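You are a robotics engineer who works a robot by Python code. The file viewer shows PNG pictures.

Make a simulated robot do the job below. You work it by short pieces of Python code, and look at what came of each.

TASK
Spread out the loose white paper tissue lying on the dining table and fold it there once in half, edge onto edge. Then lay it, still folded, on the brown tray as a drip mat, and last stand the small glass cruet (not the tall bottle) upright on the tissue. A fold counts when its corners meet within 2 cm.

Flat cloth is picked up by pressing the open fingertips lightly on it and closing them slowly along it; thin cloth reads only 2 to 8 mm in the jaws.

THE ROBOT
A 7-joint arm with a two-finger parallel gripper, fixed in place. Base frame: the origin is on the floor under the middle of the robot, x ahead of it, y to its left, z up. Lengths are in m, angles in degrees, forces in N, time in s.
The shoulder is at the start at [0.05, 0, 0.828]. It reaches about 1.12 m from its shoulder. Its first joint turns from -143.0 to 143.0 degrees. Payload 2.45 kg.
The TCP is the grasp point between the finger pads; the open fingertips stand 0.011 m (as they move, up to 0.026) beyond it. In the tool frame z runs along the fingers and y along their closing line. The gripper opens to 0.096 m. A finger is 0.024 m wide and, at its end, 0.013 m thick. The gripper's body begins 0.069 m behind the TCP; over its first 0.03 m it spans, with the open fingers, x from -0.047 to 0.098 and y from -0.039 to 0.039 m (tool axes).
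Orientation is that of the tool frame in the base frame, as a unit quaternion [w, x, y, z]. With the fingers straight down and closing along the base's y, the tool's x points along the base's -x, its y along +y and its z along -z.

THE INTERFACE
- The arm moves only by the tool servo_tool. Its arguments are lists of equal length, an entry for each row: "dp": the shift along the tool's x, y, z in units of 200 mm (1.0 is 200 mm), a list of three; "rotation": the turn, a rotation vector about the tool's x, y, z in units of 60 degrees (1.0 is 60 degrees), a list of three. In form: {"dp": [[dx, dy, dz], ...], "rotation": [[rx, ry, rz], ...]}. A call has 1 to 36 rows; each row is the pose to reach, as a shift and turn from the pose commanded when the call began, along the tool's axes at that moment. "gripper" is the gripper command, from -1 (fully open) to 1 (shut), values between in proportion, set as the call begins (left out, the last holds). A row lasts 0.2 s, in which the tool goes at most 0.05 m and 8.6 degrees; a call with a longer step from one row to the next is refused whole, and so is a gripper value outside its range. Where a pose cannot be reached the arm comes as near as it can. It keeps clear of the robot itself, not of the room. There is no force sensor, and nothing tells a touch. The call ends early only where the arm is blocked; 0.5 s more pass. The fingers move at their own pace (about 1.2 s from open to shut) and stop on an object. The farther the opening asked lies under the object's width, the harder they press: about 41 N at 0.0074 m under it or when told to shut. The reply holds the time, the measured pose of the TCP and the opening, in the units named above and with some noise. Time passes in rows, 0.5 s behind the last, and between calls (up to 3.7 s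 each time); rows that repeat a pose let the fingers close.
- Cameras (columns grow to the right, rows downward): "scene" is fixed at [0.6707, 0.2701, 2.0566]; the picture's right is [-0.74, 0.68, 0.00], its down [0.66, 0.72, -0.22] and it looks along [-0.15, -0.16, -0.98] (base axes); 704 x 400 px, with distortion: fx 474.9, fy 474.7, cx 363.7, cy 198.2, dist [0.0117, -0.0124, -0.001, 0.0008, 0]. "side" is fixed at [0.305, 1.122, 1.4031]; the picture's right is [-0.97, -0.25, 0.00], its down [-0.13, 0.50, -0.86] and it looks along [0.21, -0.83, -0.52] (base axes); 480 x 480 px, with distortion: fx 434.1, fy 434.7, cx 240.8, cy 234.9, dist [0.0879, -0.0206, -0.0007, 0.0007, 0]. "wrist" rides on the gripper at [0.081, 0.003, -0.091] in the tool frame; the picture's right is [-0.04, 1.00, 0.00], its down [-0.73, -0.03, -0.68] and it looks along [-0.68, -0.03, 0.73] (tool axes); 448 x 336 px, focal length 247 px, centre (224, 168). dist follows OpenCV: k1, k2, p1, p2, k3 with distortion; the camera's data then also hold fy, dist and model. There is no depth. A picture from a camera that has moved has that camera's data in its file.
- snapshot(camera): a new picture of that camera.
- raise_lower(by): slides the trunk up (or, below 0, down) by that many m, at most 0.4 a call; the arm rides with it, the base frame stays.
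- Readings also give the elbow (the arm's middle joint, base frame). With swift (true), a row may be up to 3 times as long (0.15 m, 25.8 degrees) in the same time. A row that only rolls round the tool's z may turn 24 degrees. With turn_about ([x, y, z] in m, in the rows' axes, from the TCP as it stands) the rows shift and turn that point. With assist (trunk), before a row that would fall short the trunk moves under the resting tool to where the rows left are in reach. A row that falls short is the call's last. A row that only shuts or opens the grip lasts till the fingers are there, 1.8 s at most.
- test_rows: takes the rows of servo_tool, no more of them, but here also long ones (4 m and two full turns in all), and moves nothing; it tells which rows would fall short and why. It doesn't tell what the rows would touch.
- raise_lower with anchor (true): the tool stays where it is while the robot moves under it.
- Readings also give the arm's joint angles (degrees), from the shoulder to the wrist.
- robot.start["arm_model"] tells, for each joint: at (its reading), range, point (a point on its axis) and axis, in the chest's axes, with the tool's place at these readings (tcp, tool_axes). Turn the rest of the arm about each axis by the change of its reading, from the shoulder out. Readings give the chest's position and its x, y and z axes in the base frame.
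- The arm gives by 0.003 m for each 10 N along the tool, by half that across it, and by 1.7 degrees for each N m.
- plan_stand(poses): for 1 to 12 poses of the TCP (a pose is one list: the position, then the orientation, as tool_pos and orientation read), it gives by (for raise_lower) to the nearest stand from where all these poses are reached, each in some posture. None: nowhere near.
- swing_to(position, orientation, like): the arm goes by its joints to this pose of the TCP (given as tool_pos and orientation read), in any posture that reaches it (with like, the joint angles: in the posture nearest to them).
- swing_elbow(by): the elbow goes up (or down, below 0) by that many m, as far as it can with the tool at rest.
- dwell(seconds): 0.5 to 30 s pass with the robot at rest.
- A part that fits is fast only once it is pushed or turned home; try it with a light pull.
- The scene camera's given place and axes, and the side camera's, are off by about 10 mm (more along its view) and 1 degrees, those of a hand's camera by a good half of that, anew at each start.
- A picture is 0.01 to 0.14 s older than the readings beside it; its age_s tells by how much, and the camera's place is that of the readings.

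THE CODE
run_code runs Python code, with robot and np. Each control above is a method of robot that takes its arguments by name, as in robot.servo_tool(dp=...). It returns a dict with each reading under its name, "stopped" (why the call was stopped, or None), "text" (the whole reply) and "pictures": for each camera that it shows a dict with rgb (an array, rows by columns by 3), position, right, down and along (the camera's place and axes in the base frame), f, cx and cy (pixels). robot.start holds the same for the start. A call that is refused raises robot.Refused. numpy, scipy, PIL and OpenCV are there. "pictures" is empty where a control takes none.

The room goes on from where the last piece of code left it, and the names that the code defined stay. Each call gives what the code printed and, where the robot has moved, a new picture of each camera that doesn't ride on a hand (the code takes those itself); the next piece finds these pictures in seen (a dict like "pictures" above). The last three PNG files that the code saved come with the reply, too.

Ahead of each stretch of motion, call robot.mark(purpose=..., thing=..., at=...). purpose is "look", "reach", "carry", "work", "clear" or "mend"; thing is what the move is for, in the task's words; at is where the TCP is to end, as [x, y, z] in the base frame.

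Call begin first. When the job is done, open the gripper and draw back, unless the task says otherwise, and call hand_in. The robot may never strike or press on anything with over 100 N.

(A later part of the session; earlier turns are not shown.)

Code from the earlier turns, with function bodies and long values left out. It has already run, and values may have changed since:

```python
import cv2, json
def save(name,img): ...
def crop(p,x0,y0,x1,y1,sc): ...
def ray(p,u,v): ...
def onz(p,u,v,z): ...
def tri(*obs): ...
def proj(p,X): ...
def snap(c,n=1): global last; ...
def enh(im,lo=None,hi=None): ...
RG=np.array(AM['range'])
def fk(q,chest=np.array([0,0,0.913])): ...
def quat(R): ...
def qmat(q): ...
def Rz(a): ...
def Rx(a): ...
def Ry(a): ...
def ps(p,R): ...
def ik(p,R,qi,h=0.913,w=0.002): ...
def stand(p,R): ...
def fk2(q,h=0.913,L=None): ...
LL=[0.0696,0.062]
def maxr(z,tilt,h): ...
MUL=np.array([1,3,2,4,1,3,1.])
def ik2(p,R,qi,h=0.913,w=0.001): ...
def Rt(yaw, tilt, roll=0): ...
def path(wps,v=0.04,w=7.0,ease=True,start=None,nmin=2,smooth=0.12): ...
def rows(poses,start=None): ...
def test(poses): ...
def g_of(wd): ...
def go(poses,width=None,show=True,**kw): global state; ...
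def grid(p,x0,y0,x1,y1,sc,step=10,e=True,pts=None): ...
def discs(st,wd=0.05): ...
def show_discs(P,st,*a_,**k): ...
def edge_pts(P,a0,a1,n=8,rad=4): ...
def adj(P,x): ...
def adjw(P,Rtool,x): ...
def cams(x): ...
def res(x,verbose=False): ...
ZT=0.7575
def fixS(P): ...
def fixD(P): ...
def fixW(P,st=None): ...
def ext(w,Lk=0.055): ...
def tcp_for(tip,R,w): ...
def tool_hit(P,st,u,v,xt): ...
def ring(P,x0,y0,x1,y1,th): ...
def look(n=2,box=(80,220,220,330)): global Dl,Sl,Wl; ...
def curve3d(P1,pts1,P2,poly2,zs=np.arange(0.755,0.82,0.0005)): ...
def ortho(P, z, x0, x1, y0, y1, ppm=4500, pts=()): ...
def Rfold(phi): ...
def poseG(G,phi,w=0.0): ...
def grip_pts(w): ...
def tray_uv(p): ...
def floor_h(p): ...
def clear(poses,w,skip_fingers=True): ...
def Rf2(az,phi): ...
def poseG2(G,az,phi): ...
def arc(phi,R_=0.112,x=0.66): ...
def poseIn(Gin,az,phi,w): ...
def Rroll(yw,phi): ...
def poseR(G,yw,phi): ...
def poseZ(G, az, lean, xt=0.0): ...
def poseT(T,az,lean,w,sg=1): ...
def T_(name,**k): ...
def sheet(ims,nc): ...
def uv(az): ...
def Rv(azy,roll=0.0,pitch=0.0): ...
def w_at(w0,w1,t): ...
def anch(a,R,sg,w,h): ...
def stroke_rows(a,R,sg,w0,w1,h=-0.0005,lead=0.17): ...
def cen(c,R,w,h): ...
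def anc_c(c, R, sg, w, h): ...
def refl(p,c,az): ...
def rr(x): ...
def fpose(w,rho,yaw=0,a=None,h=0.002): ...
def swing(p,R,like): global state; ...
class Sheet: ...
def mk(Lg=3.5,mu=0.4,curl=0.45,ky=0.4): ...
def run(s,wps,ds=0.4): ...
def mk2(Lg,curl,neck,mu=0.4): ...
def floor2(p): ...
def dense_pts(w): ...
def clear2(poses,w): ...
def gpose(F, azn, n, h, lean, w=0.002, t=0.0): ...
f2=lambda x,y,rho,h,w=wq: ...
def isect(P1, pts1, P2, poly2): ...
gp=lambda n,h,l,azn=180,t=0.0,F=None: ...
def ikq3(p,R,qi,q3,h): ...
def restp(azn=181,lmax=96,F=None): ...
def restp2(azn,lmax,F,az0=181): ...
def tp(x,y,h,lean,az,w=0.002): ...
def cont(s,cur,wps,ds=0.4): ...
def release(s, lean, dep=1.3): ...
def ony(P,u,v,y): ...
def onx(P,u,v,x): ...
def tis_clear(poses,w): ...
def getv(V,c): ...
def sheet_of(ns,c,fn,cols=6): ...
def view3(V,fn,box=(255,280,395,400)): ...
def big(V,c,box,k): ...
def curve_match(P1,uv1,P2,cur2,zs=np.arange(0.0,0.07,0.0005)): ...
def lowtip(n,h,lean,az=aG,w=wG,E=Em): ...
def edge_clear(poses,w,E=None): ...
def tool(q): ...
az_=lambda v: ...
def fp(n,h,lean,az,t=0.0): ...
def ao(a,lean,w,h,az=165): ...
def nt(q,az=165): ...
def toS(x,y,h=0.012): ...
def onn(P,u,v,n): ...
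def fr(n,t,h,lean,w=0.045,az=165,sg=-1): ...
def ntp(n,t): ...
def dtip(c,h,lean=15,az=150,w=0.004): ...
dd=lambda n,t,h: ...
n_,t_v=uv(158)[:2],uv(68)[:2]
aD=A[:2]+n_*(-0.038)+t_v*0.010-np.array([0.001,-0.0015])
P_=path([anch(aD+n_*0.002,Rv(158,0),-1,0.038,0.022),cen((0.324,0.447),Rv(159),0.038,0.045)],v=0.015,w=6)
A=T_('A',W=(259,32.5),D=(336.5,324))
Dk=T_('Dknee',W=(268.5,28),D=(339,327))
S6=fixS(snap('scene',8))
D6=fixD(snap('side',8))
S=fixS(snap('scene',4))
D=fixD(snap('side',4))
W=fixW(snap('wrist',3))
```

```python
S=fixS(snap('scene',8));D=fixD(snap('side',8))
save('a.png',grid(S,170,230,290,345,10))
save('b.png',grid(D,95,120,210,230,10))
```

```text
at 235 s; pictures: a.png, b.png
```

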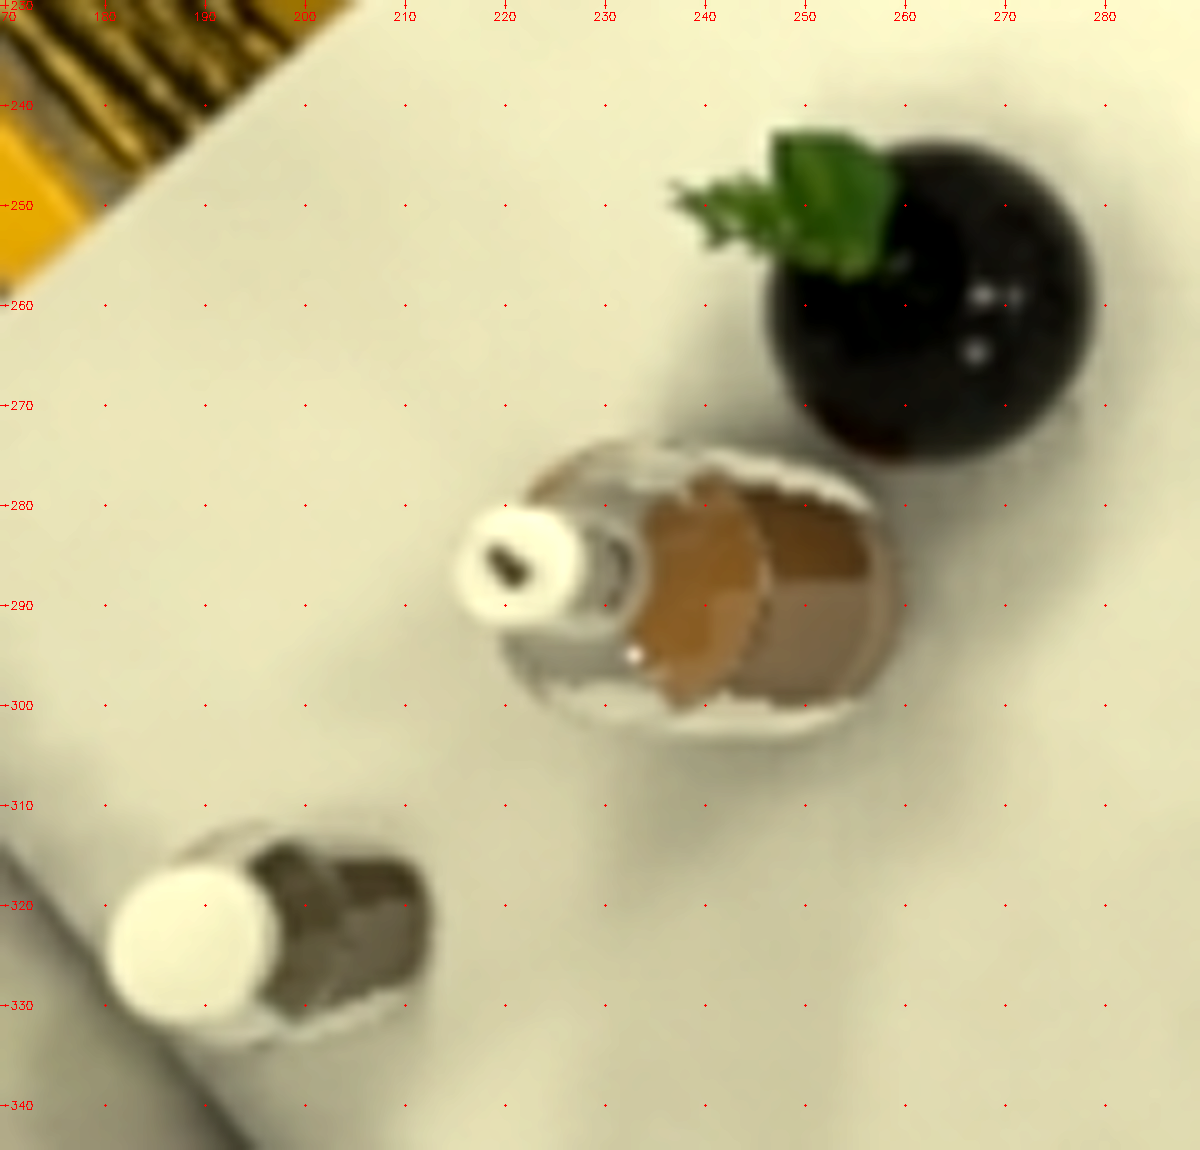

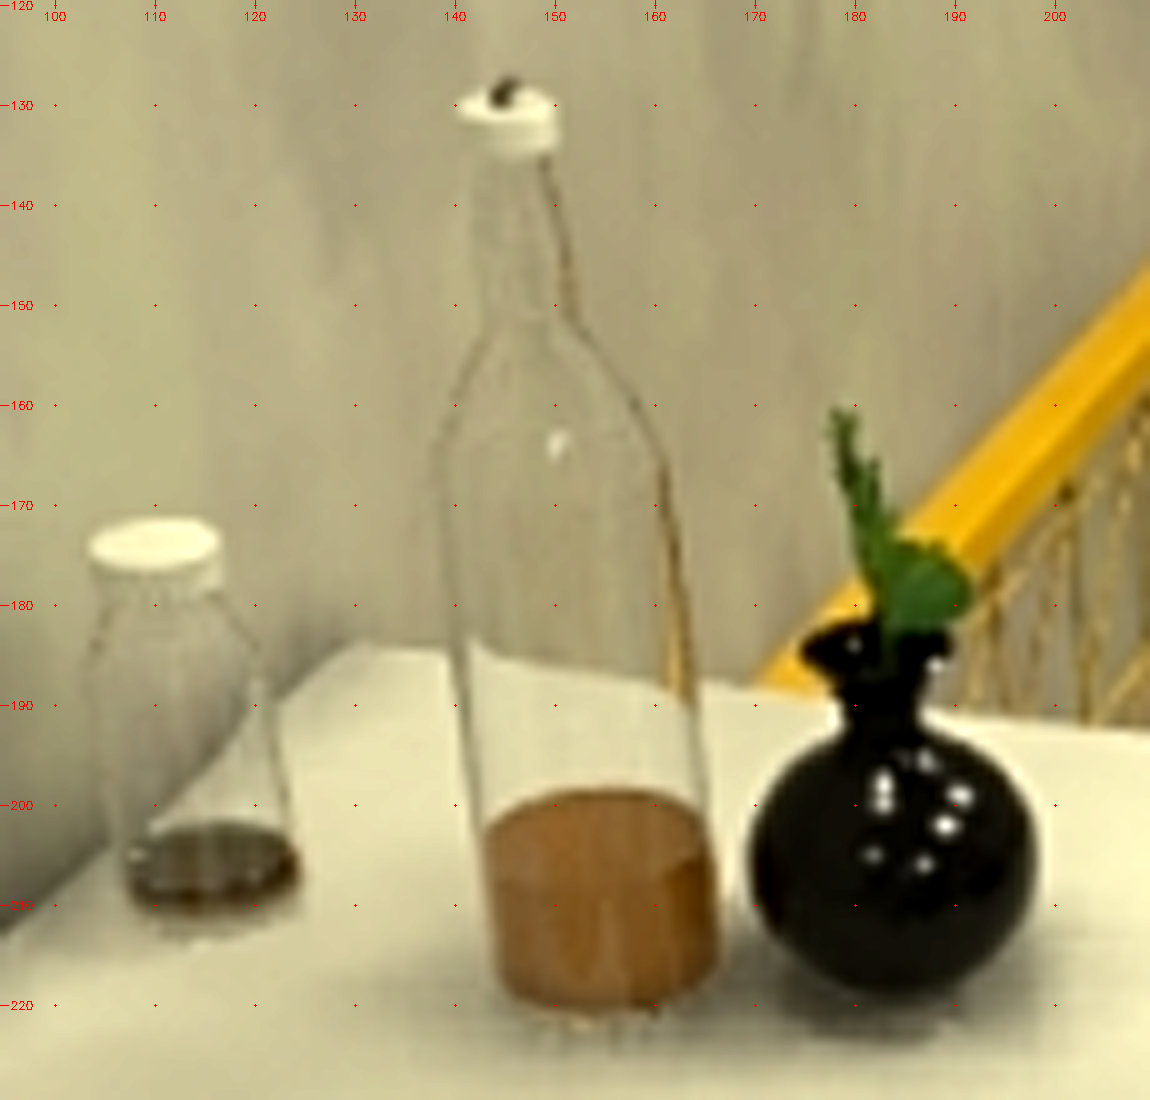

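```python
c_top=T_('cruet cap',S=(188.6,324),D=(110,173.8))
b_top=T_('bottle cap',S=(221.5,286),D=(145.2,130))
v_c=T_('vase',S=(262.6,259.8),D=(183.8,205.3))
sp=T_('sprig',S=(237,249),D=(178.5,160.5))
sp2=T_('sprig2',S=(244,251),D=(180.7,169))
lf=T_('leaf',S=(252,249),D=(187,178))
OBJ={'cruet':(c_top[:2],[(0,0.026),(0.088,0.026),(0.105,0.018),(0.106,0.019),(0.1215,0.019)]),
     'bottle':(b_top[:2],[(0,0.035),(0.175,0.035),(0.195,0.027),(0.21,0.015),(0.26,0.012),(0.261,0.0145),(0.2725,0.0145)]),
     'vase':(v_c[:2],[(0,0.02),(0.015,0.036),(0.04,0.043),(0.065,0.035),(0.078,0.013),(0.092,0.013),(0.102,0.022)])}
def overlay(P,box,k):
    im=grid(P,*box,k)
    for nm,(c,pr) in OBJ.items():
        for h,r in pr:
            t=np.radians(np.arange(0,361,15));Q=np.c_[c[0]+r*np.cos(t),c[1]+r*np.sin(t),np.full(len(t),ZT+h)]
            U=np.array([proj(P,q) for q in Q]).reshape(len(Q),-1)[:,:2]
            cv2.polylines(im,[((U-[box[0],box[1]]+.5)*k).astype(np.int32)],False,(0,120,255),1)
    return im
save('a.png',overlay(S,(170,230,290,345),10));save('b.png',overlay(D,(95,120,210,230),10))
```

```text
cruet cap [0.9954 0.0443 0.8807] h 123 [0.5 0.5]
bottle cap [0.8541 0.0603 1.0305] h 273 [0.5 0.5]
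vase [0.7722 0.03   0.7974] h 40 [0.7 0.7]
sprig [ 0.7913 -0.0052  0.9253] h 168 [1.8 1.8]
sprig2 [0.7835 0.0042 0.9032] h 146 [1. 1.]
leaf [0.7664 0.007  0.8775] h 120 [0.8 0.8]
at 235 s; pictures: a.png, b.png
```

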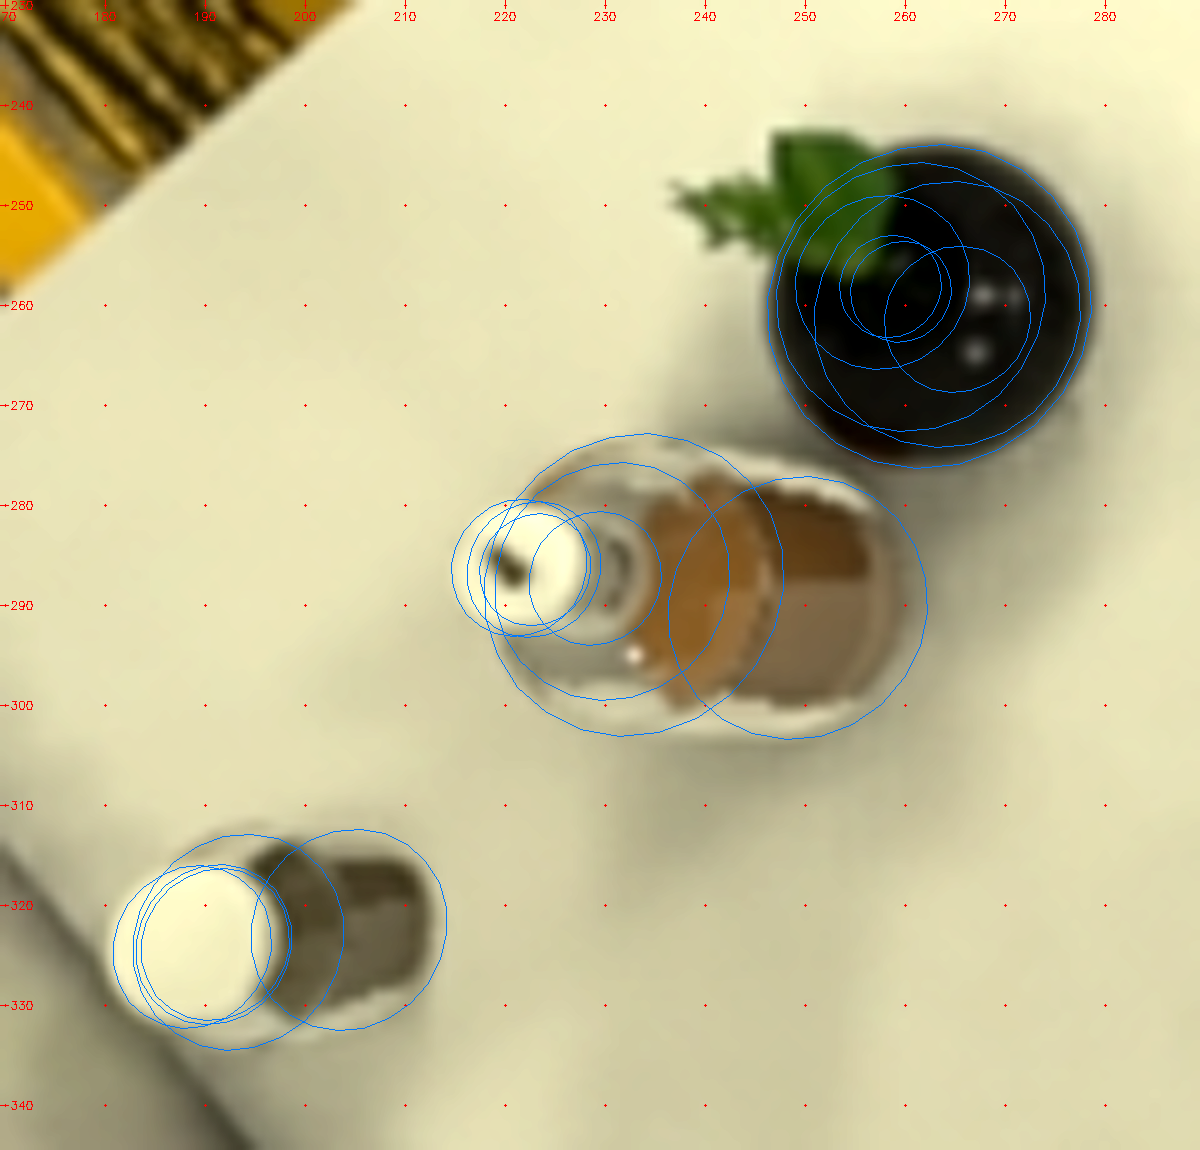

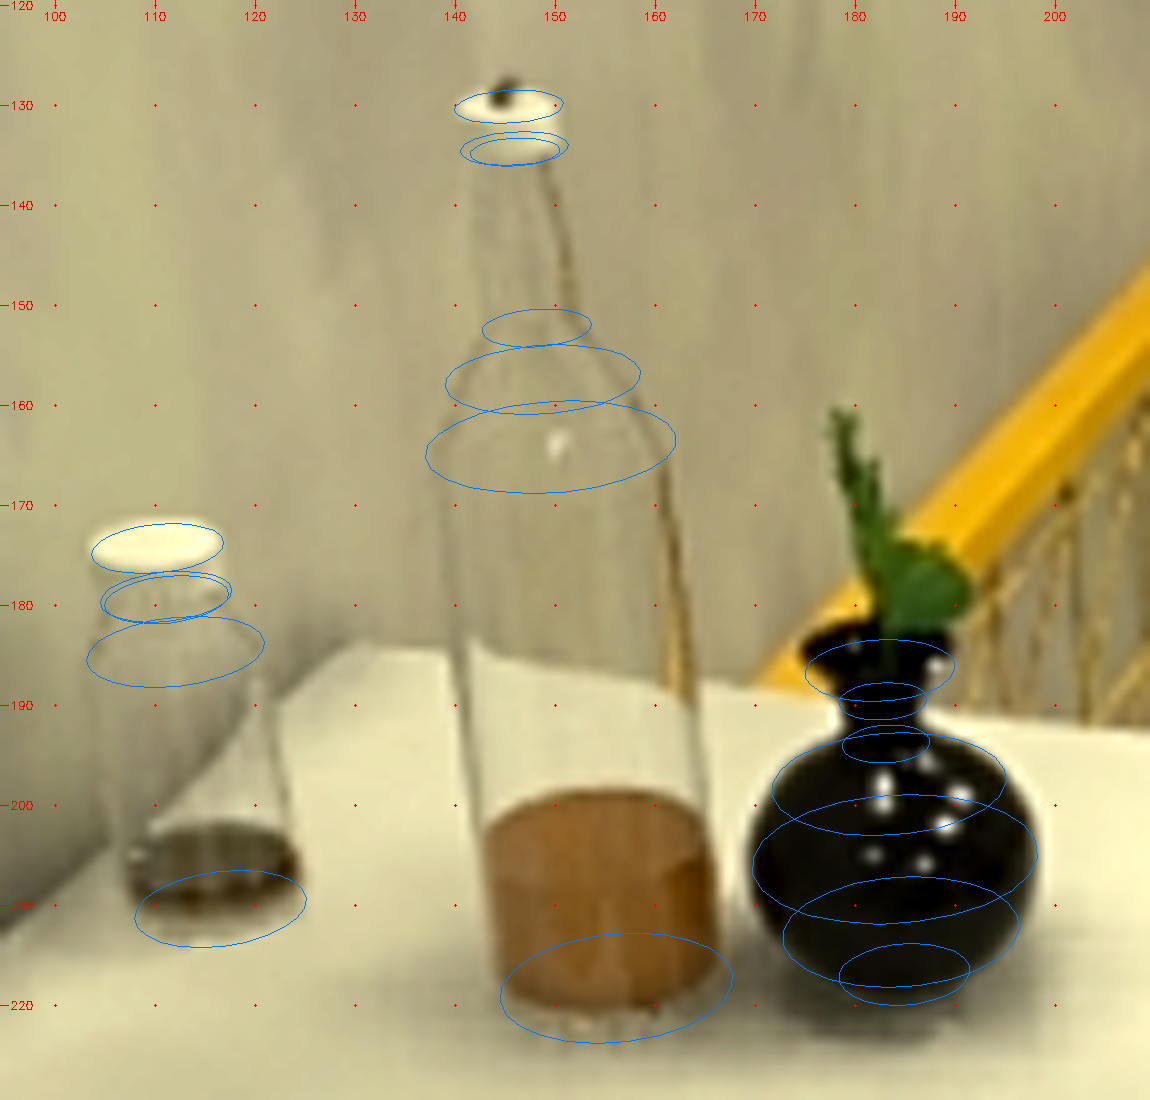

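```python
def sd_rev(Q,c,pr):
    r=np.linalg.norm(Q[:,:2]-c,axis=1);h=Q[:,2]-ZT
    poly=np.array([(0,-0.1),(pr[0][1],-0.1)]+[(b,a) for a,b in pr]+[(0,pr[-1][0])])
    X=np.c_[r,h];d=np.full(len(Q),9.)
    for a,b in zip(poly[1:-1],poly[2:]):
        ab=b-a;t=np.clip((X-a)@ab/(ab@ab),0,1);d=np.minimum(d,np.linalg.norm(X-a-np.outer(t,ab),axis=1))
    rr=np.interp(h,[p[0] for p in pr],[p[1] for p in pr]);ins=(h<pr[-1][0])&(r<rr)
    return np.where(ins,-d,d)
def sd_seg(Q,a,b,r):
    a=np.array(a);ab=np.array(b)-a;t=np.clip((Q-a)@ab/(ab@ab),0,1);return np.linalg.norm(Q-a-np.outer(t,ab),axis=1)-r
OBJ['bottle']=(b_top[:2],[(0,0.034),(0.175,0.034),(0.195,0.027),(0.21,0.015),(0.26,0.013),(0.261,0.0145),(0.2725,0.0145),(0.2726,0.005),(0.283,0.005)])
OBJ['vase']=(v_c[:2],[(0,0.02),(0.015,0.037),(0.04,0.044),(0.065,0.035),(0.078,0.013),(0.092,0.014),(0.106,0.023)])
def sd_all(Q):
    return {'bottle':sd_rev(Q,*OBJ['bottle']),'vase':sd_rev(Q,*OBJ['vase']),
            'plant':np.minimum(np.minimum(sd_seg(Q,sp2,sp,0.007),sd_seg(Q,[0.772,0.025,0.86],sp2,0.008)),np.linalg.norm(Q-lf,axis=1)-0.02),
            'table':np.where(Q[:,0]>0.24,Q[:,2]-ZT,1),'wall':1.048-Q[:,0]}
def surf_pts(w):
    G=list(dense_pts(w))
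    for z in np.arange(-0.125,-0.0689,0.008):
        for x in np.linspace(-0.036,0.036,7):
            for y in (-0.039,0.039):G.append((x,y,z))
        for y in np.linspace(-0.039,0.039,7):
            for x in (-0.036,0.036):G.append((x,y,z))
    for z in np.arange(-0.21,-0.125,0.01):
        r=np.interp(z,[-0.24,-0.212,-0.19,-0.165,-0.155,-0.135],[0.055,0.055,0.048,0.045,0.038,0.036])
        for t in np.arange(0,360,15):G.append((r*np.cos(np.radians(t)),r*np.sin(np.radians(t)),z))
    return np.array(G)
def arm_clear(q,h,w=0.075,G=None,ra=0.06):
    p,R,pts,key=fk2(q,h);G=surf_pts(w) if G is None else G
    a=sd_all(G@R.T+p)
    A=np.vstack([np.linspace(pts[i],pts[i+1],5) for i in range(3,len(pts)-3)])
    b=sd_all(A)
    return {k:min(a[k].min(),b[k].min()-ra) for k in a},{k:(a[k].min(),b[k].min()-ra) for k in a}
print(len(fk2(np.zeros(7))[2]),fk2(np.zeros(7))[2][:,2])
from scipy.optimize import minimize
G75=surf_pts(0.075)
def opt_grip(side,hg,back,hmin=0.913,marg=2.0,seeds=6):
    best=None
    for s in range(seeds):
        rng=np.random.default_rng(s)
        yaw=side*(15+rng.uniform(0,15));tilt=rng.uniform(58,78);h0=rng.uniform(hmin,1.06)
        R=Rt(yaw,tilt,180);pt=np.r_[c_top[:2]-uv(yaw)*back,ZT+hg]
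        q0,_,_=ik2(pt,R,np.array([side*5,25,rng.uniform(-10,10),5,rng.uniform(-60,60),5,rng.choice([0,0])]),h0)
        def eq(x):
            p,R,_,_=fk2(x[:7],x[7]/100);d=R[:2,2]/np.linalg.norm(R[:2,2])
            return np.r_[(p[:2]+d*back-c_top[:2])*100,(p[2]-ZT-hg)*100,R[2,1]*10]
        def iq(x):
            c,_=arm_clear(x[:7],x[7]/100,G=G75);return np.array([c[k]*100-x[8] for k in ('bottle','vase','plant','table')])
        mg=marg/MUL
        r=minimize(lambda x:-x[8],np.r_[q0,h0*100,0],method='SLSQP',bounds=[(RG[i,0]+mg[i],RG[i,1]-mg[i]) for i in range(7)]+[(hmin*100,106),(-10,10)],constraints=[{'type':'eq','fun':eq},{'type':'ineq','fun':iq}],options={'maxiter':60})
        if np.abs(eq(r.x)).max()<0.05 and (best is None or r.x[8]>best[8]):best=r.x
    if best is None: print(side,hg,back,'none');return None
    p,R,_,_=fk2(best[:7],best[7]/100)
    print(side,hg,back,'q',best[:7].round(1),'h',round(best[7],1),'yaw %.1f tilt %.1f'%(np.degrees(np.arctan2(R[1,2],R[0,2])),np.degrees(np.arccos(-R[2,2]))),'camup',R[2,0].round(2),{k:(round(v[0]*1000),round(v[1]*1000)) for k,v in arm_clear(best[:7],best[7]/100)[1].items()})
    return best
import time;t0=time.time()
B={}
for side in (1,-1):
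    for hg in (0.075,):
        B[side,hg]=opt_grip(side,hg,0.004,seeds=3)
print(time.time()-t0)
```

```text
15 [0.913  0.9826 1.0522 1.1218 1.1914 1.261  1.3306 1.4002 1.4698 1.5394 1.6014 1.671  1.7406 1.8006 1.9522]
Traceback (most recent call last):
  File "code187", line 61, in <module>
    B[side,hg]=opt_grip(side,hg,0.004,seeds=3)
               ~~~~~~~~^^^^^^^^^^^^^^^^^^^^^^^
  File "code187", line 43, in opt_grip
    R=Rt(yaw,tilt,180);pt=np.r_[c_top[:2]-uv(yaw)*back,ZT+hg]
                                ~~~~~~~~~^~~~~~~~~~~~~
ValueError: operands could not be broadcast together with shapes (2,) (3,)
at 235 s; pictures: none, as the robot has not moved
```

```python
def opt_grip(side,hg,back,hmin=0.913,marg=2.0,seeds=6,roll=180,hmax=1.06):
    best=None
    for s in range(seeds):
        rng=np.random.default_rng(s)
        yaw=side*(15+rng.uniform(0,15));tilt=rng.uniform(58,78);h0=rng.uniform(hmin,hmax)
        R=Rt(yaw,tilt,roll);pt=np.r_[c_top[:2]-uv(yaw)[:2]*back,ZT+hg]
        q0,_,_=ik2(pt,R,np.array([side*5,25,rng.uniform(-10,10),5,rng.uniform(-60,60),5,rng.choice([-90,0,90])]),h0)
        def eq(x):
            p,R,_,_=fk2(x[:7],x[7]/100);d=R[:2,2]/np.linalg.norm(R[:2,2])
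            return np.r_[(p[:2]+d*back-c_top[:2])*100,(p[2]-ZT-hg)*100,R[2,1]*10]
        def iq(x):
            c,_=arm_clear(x[:7],x[7]/100,G=G75);return np.array([c[k]*100-x[8] for k in ('bottle','vase','plant','table')])
        mg=marg/MUL
        r=minimize(lambda x:-x[8],np.r_[q0,h0*100,0],method='SLSQP',bounds=[(RG[i,0]+mg[i],RG[i,1]-mg[i]) for i in range(7)]+[(hmin*100,hmax*100),(-10,10)],constraints=[{'type':'eq','fun':eq},{'type':'ineq','fun':iq}],options={'maxiter':60})
        if np.abs(eq(r.x)).max()<0.05 and (best is None or r.x[8]>best[8]):best=r.x
    if best is None: print(side,hg,back,'none');return None
    p,R,_,_=fk2(best[:7],best[7]/100)
    print(side,hg,back,'q',best[:7].round(1),'h',round(best[7],1),'yaw %.1f tilt %.1f'%(np.degrees(np.arctan2(R[1,2],R[0,2])),np.degrees(np.arccos(-R[2,2]))),'camup',R[2,0].round(2),{k:(round(v[0]*1000),round(v[1]*1000)) for k,v in arm_clear(best[:7],best[7]/100)[1].items()})
    return best
t0=time.time()
for side in (1,-1):
    for hg in (0.075,):
        B[side,hg]=opt_grip(side,hg,0.004,seeds=3)
print(time.time()-t0)
print(robot.start['arm_model']); print(robot.start['text'])
```

```text
1 0.075 0.004 q [ 7.4 36.2  1.3 -2.6 95.7 14.4 80.8] h 91.3 yaw 33.1 tilt 87.3 camup 1.0 {'bottle': (18, 45), 'vase': (26, 19), 'plant': (26, 18), 'table': (30, 25), 'wall': (14, 173)}
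-1 0.075 0.004 q [-12.5  35.4  -1.4  -2.8  98.  -14.5  86.9] h 91.3 yaw -28.4 tilt 80.5 camup 0.99 {'bottle': (-20, 3), 'vase': (45, 37), 'plant': (65, 58), 'table': (43, 50), 'wall': (16, 180)}
25.732314586639404
{'at': [20.99, 6.34, 4.89, 10.57, -10.47, 39.34, -29.15], 'range': [[-141.0, 141.0], [-24.0, 37.0], [-36.0, 36.0], [-17.0, 37.0], [-164.0, 164.0], [-39.0, 39.0], [-172.0, 172.0]], 'point': [[0.05, 0.0, -0.0849], [0.0715, -0.0083, 0.1373], [0.1117, -0.0301, 0.2689], [0.2404, -0.1272, 0.4891], [0.2941, -0.1572, 0.5218], [0.44, -0.2386, 0.4833], [0.44, -0.2386, 0.4233]], 'axis': [[0.0, 0.0, -1.0], [1.0746, 2.8009, 0.0], [1.7652, -0.6772, -0.6523], [1.6189, 3.6009, 0.6425], [0.7709, -0.4304, 0.4696], [1.4621, 2.6196, 0.0007], [0.0, 0.0002, -1.0]], 'slides': [False, False, False, False, False, False, False], 'tcp': [0.44, -0.2386, 0.2717], 'tool_axes': [[-1.0, 0.0004, 0.0], [0.0004, 1.0, 0.0002], [0.0, 0.0002, -1.0]]}
time_s: 0.0
tool_pos: [0.4402, -0.2394, 1.1853]
orientation: [0.0, 0.0, 1.0, 0.0]
width: 0.0961
joint angles: [21.0, 6.3, 4.9, 10.6, -10.5, 39.3, -29.1]
elbow: [0.2412, -0.1293, 1.4022]
trunk travel left (down, up): [-0.488, 0.152]
chest position: [0.0004, 0.0006, 0.913]
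chest axes: [[1.0, -0.0002, 0.0], [0.0002, 1.0, 0.0], [0.0, 0.0, 1.0]]
at 235 s; pictures: none, as the robot has not moved
```

```python
def opt2(x0,hg,back,tilt=None,h=None,marg=2.0,hmin=0.913,hmax=1.06,w=0.075,keys=('bottle','vase','plant','table'),pr=True):
    G=surf_pts(w)
    def eq(x):
        p,R,_,_=fk2(x[:7],x[7]/100);d=R[:2,2]/np.linalg.norm(R[:2,2])
        e=np.r_[(p[:2]+d*back-c_top[:2])*100,(p[2]-ZT-hg)*100,R[2,1]*10]
        if tilt is not None:e=np.r_[e,(np.degrees(np.arccos(-R[2,2]))-tilt)*0.2]
        if h is not None:e=np.r_[e,x[7]-h*100]
        return e
    def iq(x):
        c,_=arm_clear(x[:7],x[7]/100,G=G);return np.array([c[k]*100-x[8] for k in keys])
    mg=marg/MUL
    r=minimize(lambda x:-x[8],x0,method='SLSQP',bounds=[(RG[i,0]+mg[i],RG[i,1]-mg[i]) for i in range(7)]+[(hmin*100,hmax*100),(-10,10)],constraints=[{'type':'eq','fun':eq},{'type':'ineq','fun':iq}],options={'maxiter':60})
    b=r.x;p,R,_,_=fk2(b[:7],b[7]/100)
    if pr:print('hg',hg,'back',back,'ok',np.abs(eq(b)).max()<0.05,'q',b[:7].round(1),'h',round(b[7],1),'yaw %.1f tilt %.1f'%(np.degrees(np.arctan2(R[1,2],R[0,2])),np.degrees(np.arccos(-R[2,2]))),{k:(round(v[0]*1000),round(v[1]*1000)) for k,v in arm_clear(b[:7],b[7]/100,w)[1].items()})
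    return b
x0=B[1,0.075];t0=time.time()
for tl in (85,80,75,70,65):
    x0=opt2(x0,0.075,0.004,tilt=tl);B['t',tl]=x0
x0=B['t',75]
for h in (0.94,0.97,1.0):
    x0=opt2(x0,0.075,0.004,h=h);B['h',h]=x0
print(time.time()-t0)
```

```text
hg 0.075 back 0.004 ok True q [ 7.6 35.9  1.1 -2.7 90.9 14.4 85.1] h 91.3 yaw 33.4 tilt 85.0 {'bottle': (18, 46), 'vase': (31, 23), 'plant': (24, 16), 'table': (36, 33), 'wall': (13, 172)}
hg 0.075 back 0.004 ok True q [ 7.5 35.3  1.1 -2.8 80.9 14.5 93.9] h 91.3 yaw 33.7 tilt 80.0 {'bottle': (19, 45), 'vase': (38, 31), 'plant': (22, 14), 'table': (43, 52), 'wall': (12, 169)}
hg 0.075 back 0.004 ok True q [  7.2  34.7   1.1  -3.   71.   14.7 102.8] h 91.3 yaw 33.3 tilt 75.0 {'bottle': (18, 40), 'vase': (39, 32), 'plant': (19, 12), 'table': (52, 70), 'wall': (12, 167)}
hg 0.075 back 0.004 ok True q [  6.6  34.3   1.   -3.4  60.6  14.9 112.6] h 91.3 yaw 32.1 tilt 70.0 {'bottle': (16, 33), 'vase': (41, 33), 'plant': (9, 0), 'table': (58, 87), 'wall': (12, 164)}
hg 0.075 back 0.004 ok True q [  5.6  33.7   0.9  -3.5  50.4  15.2 122.4] h 91.3 yaw 29.8 tilt 65.0 {'bottle': (11, 23), 'vase': (44, 36), 'plant': (2, -11), 'table': (57, 104), 'wall': (13, 162)}
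hg 0.075 back 0.004 ok True q [  7.1  35.7   0.9  -3.4  71.   14.  102.5] h 94.0 yaw 32.2 tilt 74.5 {'bottle': (16, 37), 'vase': (35, 28), 'plant': (15, 8), 'table': (52, 71), 'wall': (13, 169)}
hg 0.075 back 0.004 ok True q [ 6.4 36.2  1.  -3.  74.  13.  98.7] h 97.0 yaw 30.5 tilt 74.3 {'bottle': (12, 33), 'vase': (29, 23), 'plant': (9, 2), 'table': (53, 72), 'wall': (14, 172)}
hg 0.075 back 0.004 ok True q [ 5.7 36.3  0.9 -1.8 79.6 11.5 92.1] h 100.0 yaw 28.0 tilt 74.0 {'bottle': (7, 27), 'vase': (22, 14), 'plant': (2, -7), 'table': (53, 73), 'wall': (15, 176)}
21.470017433166504
at 235 s; pictures: none, as the robot has not moved
```

```python
x0=B['t',75]
for back in (0.010,):
    for tl in (72,77,82):
        for hg in (0.075,):
            B['b',tl]=opt2(x0,hg,back,tilt=tl,w=0.074)
def place_scan(c,tilt,hg,h,yaws,qi=None):
    out={}
    for yaw in yaws:
        R=Rt(yaw,tilt,180);p=np.r_[np.array(c)-uv(yaw)[:2]*0.01,0.767+hg];best=None
        for q5,q6,q7,q3 in [(90,25,85,0),(0,-30,170,0),(-90,-25,-90,0),(150,30,20,0),(90,25,85,20),(90,25,85,-20),(-90,25,-90,0)]:
            q,e,a=ik2(p,R,np.array([-np.degrees(np.arctan2(c[1],c[0]-.05)),10,q3,30,q5,q6,q7]),h)
            if e<0.001 and a<0.3:
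                m=np.min(np.minimum(q-RG[:,0],RG[:,1]-q)*MUL)
                if best is None or m>best[0]:best=(m,q)
        if best:
            pts=fk2(best[1],h)[2]
            print(' yaw',yaw,'marg %.0f'%best[0],best[1].round(0),'clr',clear2([(p,R)],0.06),'hubs z',(pts[-5:-1,2]-ZT).round(3))
            out[yaw]=best[1]
    return out
for c in [(0.466,0.184),(0.53,0.23)]:
    for h in (0.913,1.02):
        print(c,h);place_scan(c,77,0.075,h,range(-120,150,20))
```

```text
hg 0.075 back 0.01 ok True q [  7.6  34.5   1.1  -3.3  65.7  15.6 107.4] h 91.3 yaw 34.3 tilt 72.0 {'bottle': (20, 45), 'vase': (46, 39), 'plant': (20, 13), 'table': (57, 80), 'wall': (16, 167)}
hg 0.075 back 0.01 ok True q [ 8.1 35.   1.2 -2.9 75.5 15.4 98.4] h 91.3 yaw 35.1 tilt 77.0 {'bottle': (21, 51), 'vase': (46, 38), 'plant': (27, 20), 'table': (48, 63), 'wall': (16, 169)}
hg 0.075 back 0.01 ok True q [ 7.9 35.5  1.5 -2.8 85.1 15.3 90. ] h 91.3 yaw 35.2 tilt 82.0 {'bottle': (22, 54), 'vase': (43, 34), 'plant': (29, 22), 'table': (40, 44), 'wall': (17, 172)}
(0.466, 0.184) 0.913
 yaw -80 marg 10 [-44.  21. -10.  18. 144. -36. 148.] clr [51] hubs z [0.237 0.178 0.132 0.119]
 yaw -60 marg 33 [-47.  18. -17.  24. -36.  28. -31.] clr [43] hubs z [0.23  0.173 0.132 0.119]
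 yaw -40 marg 26 [-54.  15. -22.  31. -40.  19. -23.] clr [43] hubs z [0.218 0.167 0.132 0.119]
 yaw -20 marg 0 [-65.  15. -16.  37. -80.  17.  12.] clr [43] hubs z [0.216 0.166 0.132 0.119]
 yaw 80 marg 15 [12. 15. 18. 33. 57. 18. 10.] clr [51] hubs z [0.22  0.168 0.132 0.119]
 yaw 100 marg 39 [ 3. 17. 17. 27. 40. 25. 27.] clr [51] hubs z [0.228 0.172 0.132 0.119]
 yaw 120 marg 19 [-3. 20. 12. 21. 36. 33. 32.] clr [43] hubs z [0.235 0.176 0.132 0.119]
(0.466, 0.184) 1.02
 yaw -80 marg 15 [-56.  25.   2.  17. 133. -34. 155.] clr [51] hubs z [0.242 0.179 0.132 0.119]
 yaw -60 marg 33 [-48.  23. -13.  23. -43.  28. -20.] clr [43] hubs z [0.237 0.176 0.132 0.119]
 yaw -40 marg 32 [-61.  21.  -5.  29. -70.  24.  -1.] clr [43] hubs z [0.236 0.174 0.132 0.119]
 yaw -20 marg 9 [ -66.   20.    4.   35. -104.   29.   19.] clr [43] hubs z [0.239 0.177 0.132 0.119]
 yaw 60 marg 2 [ 17.  21.   7.  37. 101.  25. -32.] clr [51] hubs z [0.225 0.171 0.132 0.119]
 yaw 80 marg 25 [ 7. 21. 23. 31. 53. 18.  1.] clr [51] hubs z [0.221 0.168 0.132 0.119]
 yaw 100 marg 37 [11. 22.  3. 26. 60. 27. 11.] clr [51] hubs z [0.239 0.176 0.132 0.119]
 yaw 120 marg 21 [ 9. 24. -0. 19. 50. 32. 22.] clr [43] hubs z [0.242 0.179 0.132 0.119]
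 yaw 140 marg 4 [15. 27. -9. 12. 47. 38. 32.] clr [43] hubs z [0.239 0.18  0.132 0.119]
(0.53, 0.23) 0.913
 yaw -80 marg 2 [-65.  25.   9.  11. 119. -38. 134.] clr [50] hubs z [0.223 0.173 0.132 0.119]
 yaw -60 marg 23 [-44.  20. -13.  19. 134. -31. 142.] clr [51] hubs z [0.229 0.174 0.132 0.119]
 yaw -40 marg 39 [-57.  17.  -4.  27. -71.  26. -22.] clr [43] hubs z [0.233 0.174 0.132 0.119]
 yaw -20 marg 16 [ -60.   15.    1.   33. -101.   26.   -4.] clr [51] hubs z [0.239 0.176 0.132 0.119]
 yaw 60 marg 4 [  5.  14.   6.  36. 110.  23. -10.] clr [51] hubs z [0.232 0.173 0.132 0.119]
 yaw 80 marg 29 [-1. 16. 19. 30. 62. 19. 17.] clr [51] hubs z [0.22  0.168 0.132 0.119]
 yaw 100 marg 37 [-6. 19. 16. 23. 48. 27. 33.] clr [43] hubs z [0.227 0.172 0.132 0.119]
 yaw 120 marg 12 [   4.   22.    1.   17. -125.  -35. -141.] clr [39] hubs z [0.23  0.175 0.132 0.119]
(0.53, 0.23) 1.02
 yaw -80 marg 6 [-64.  30.   8.   9. 124. -37. 137.] clr [50] hubs z [0.226 0.174 0.132 0.119]
 yaw -60 marg 24 [-56.  25.  -1.  18. -59.  31. -28.] clr [51] hubs z [0.236 0.176 0.132 0.119]
 yaw -40 marg 40 [-56.  23.  -4.  25. -73.  26. -14.] clr [43] hubs z [0.236 0.175 0.132 0.119]
 yaw -20 marg 24 [ -59.   21.   -1.   31. -101.   26.    7.] clr [51] hubs z [0.238 0.176 0.132 0.119]
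 yaw 0 marg 3 [ -54.   20.    2.   36. -131.   32.   18.] clr [51] hubs z [0.244 0.179 0.132 0.119]
 yaw 60 marg 13 [  3.  21.  14.  34. 102.  23. -23.] clr [51] hubs z [0.226 0.171 0.132 0.119]
 yaw 80 marg 35 [ 6. 22.  4. 28. 86. 25.  2.] clr [51] hubs z [0.236 0.174 0.132 0.119]
 yaw 100 marg 35 [-8. 24. 16. 21. 52. 27. 24.] clr [43] hubs z [0.234 0.174 0.132 0.119]
 yaw 120 marg 17 [15. 27. -8. 14. 62. 33. 36.] clr [39] hubs z [0.232 0.175 0.132 0.119]
at 235 s; pictures: none, as the robot has not moved
```

```python
W=fixW(snap('wrist',4))
a=ortho(W,ZT+0.004,0.27,0.40,0.385,0.575,ppm=4500);b=ortho(D,ZT+0.004,0.27,0.40,0.385,0.575,ppm=4500)
save('a.png',np.vstack([a,b]))
save('b.png',grid(D,270,300,355,390,12))
save('c.png',grid(S,315,140,455,320,7,step=10))
```

```text
at 235 s; pictures: a.png, b.png, c.png
```

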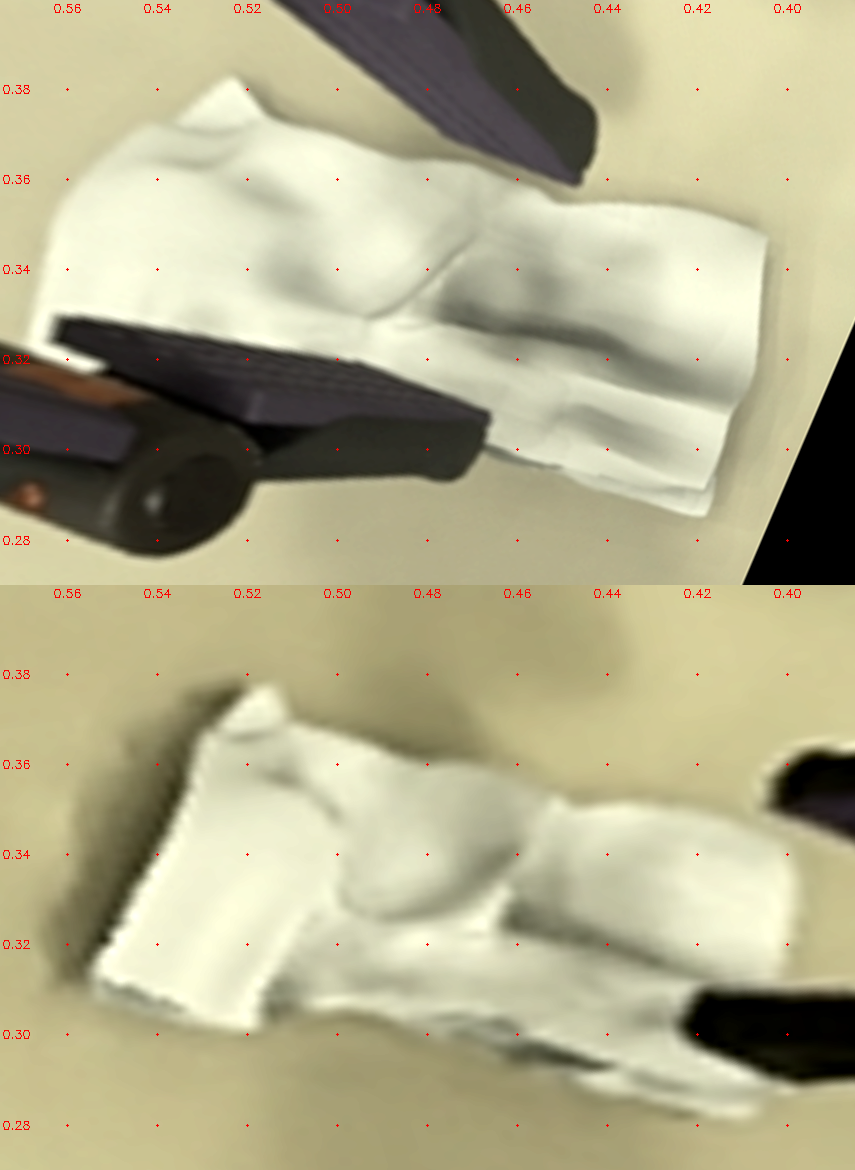

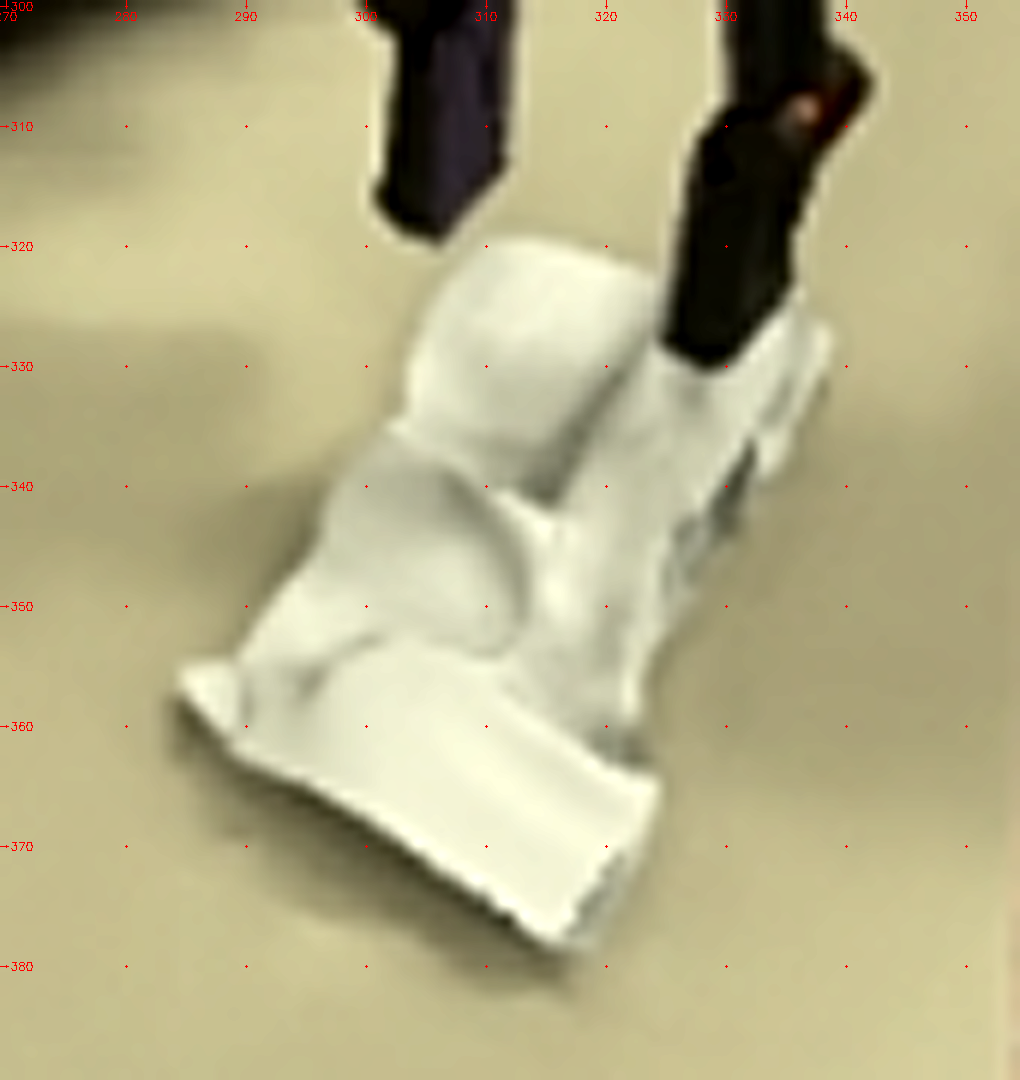

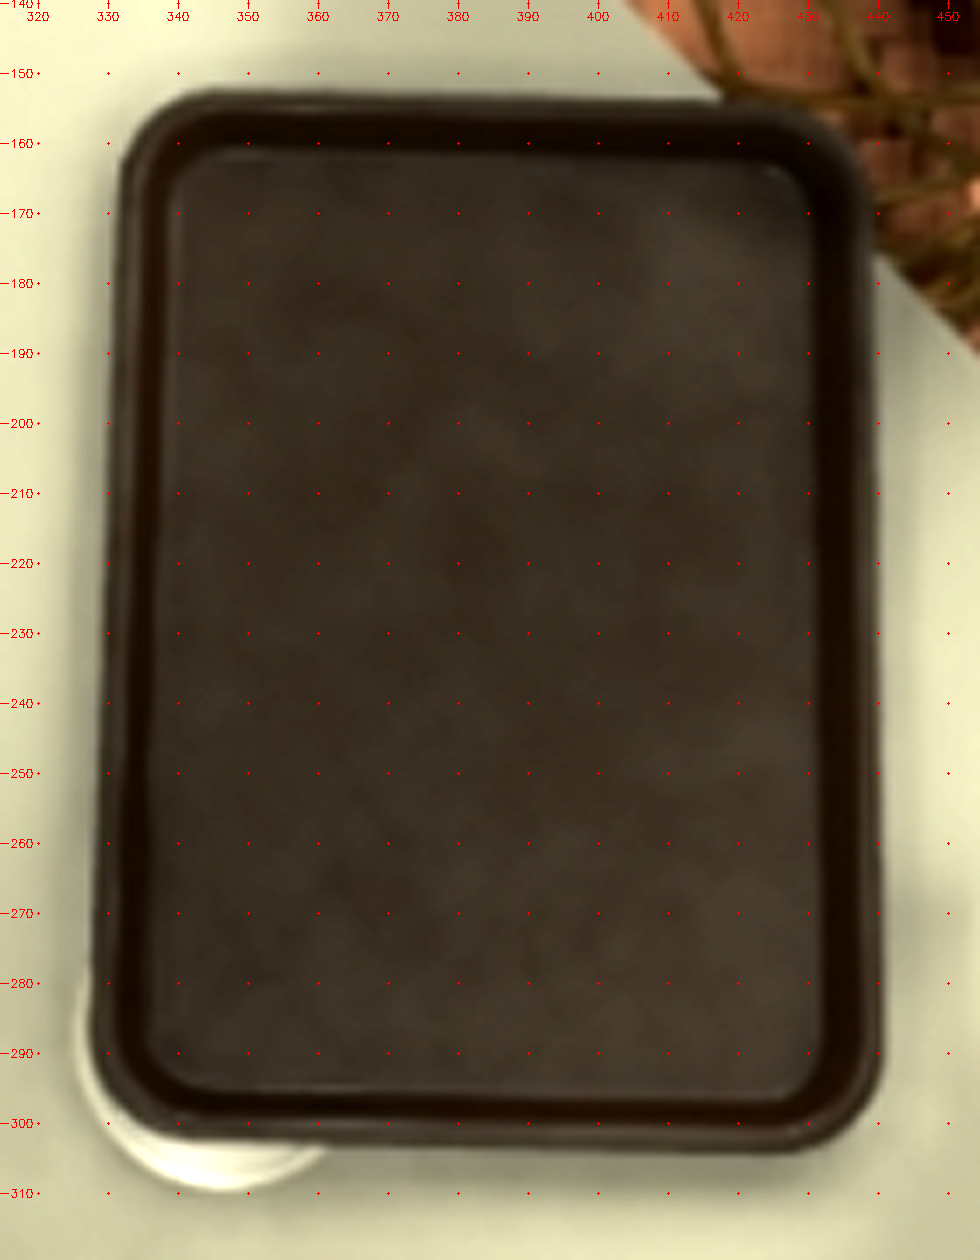

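```python
cP=np.array([0.3315,0.477]);RP=Rv(166);wP=0.078
end=cen(cP,RP,wP,0.0005)
robot.mark(purpose='reach',thing='folded white paper tissue',at=[float(x) for x in end[0]])
ps=path([cen(cP+[0,-0.003],RP,wP,0.036),end],v=0.012,w=4)
print(len(ps),test(ps),clear2(ps,wP))
go(ps,width=wP)
W,D,S=look(3,(270,300,355,390))
save('c.png',ortho(W,ZT+0.004,0.27,0.40,0.385,0.575,ppm=4500))
```

```text
8 every row is in reach [53, 50, 44, 37, 28, 16, 7, 2]
t 236.9 pos [0.3319, 0.4753, 0.7775] err mm [ 0.4 -1.7  1.6] deg [ 0.2 -0.3 -0.1] w 0.0784 q [-79.7, 17.9, 21.2, 20.6, -36.6, 14.0, -3.8] chest 1.024 stopped None
at 237 s; pictures: scene, side, a.png, b.png, c.png
```

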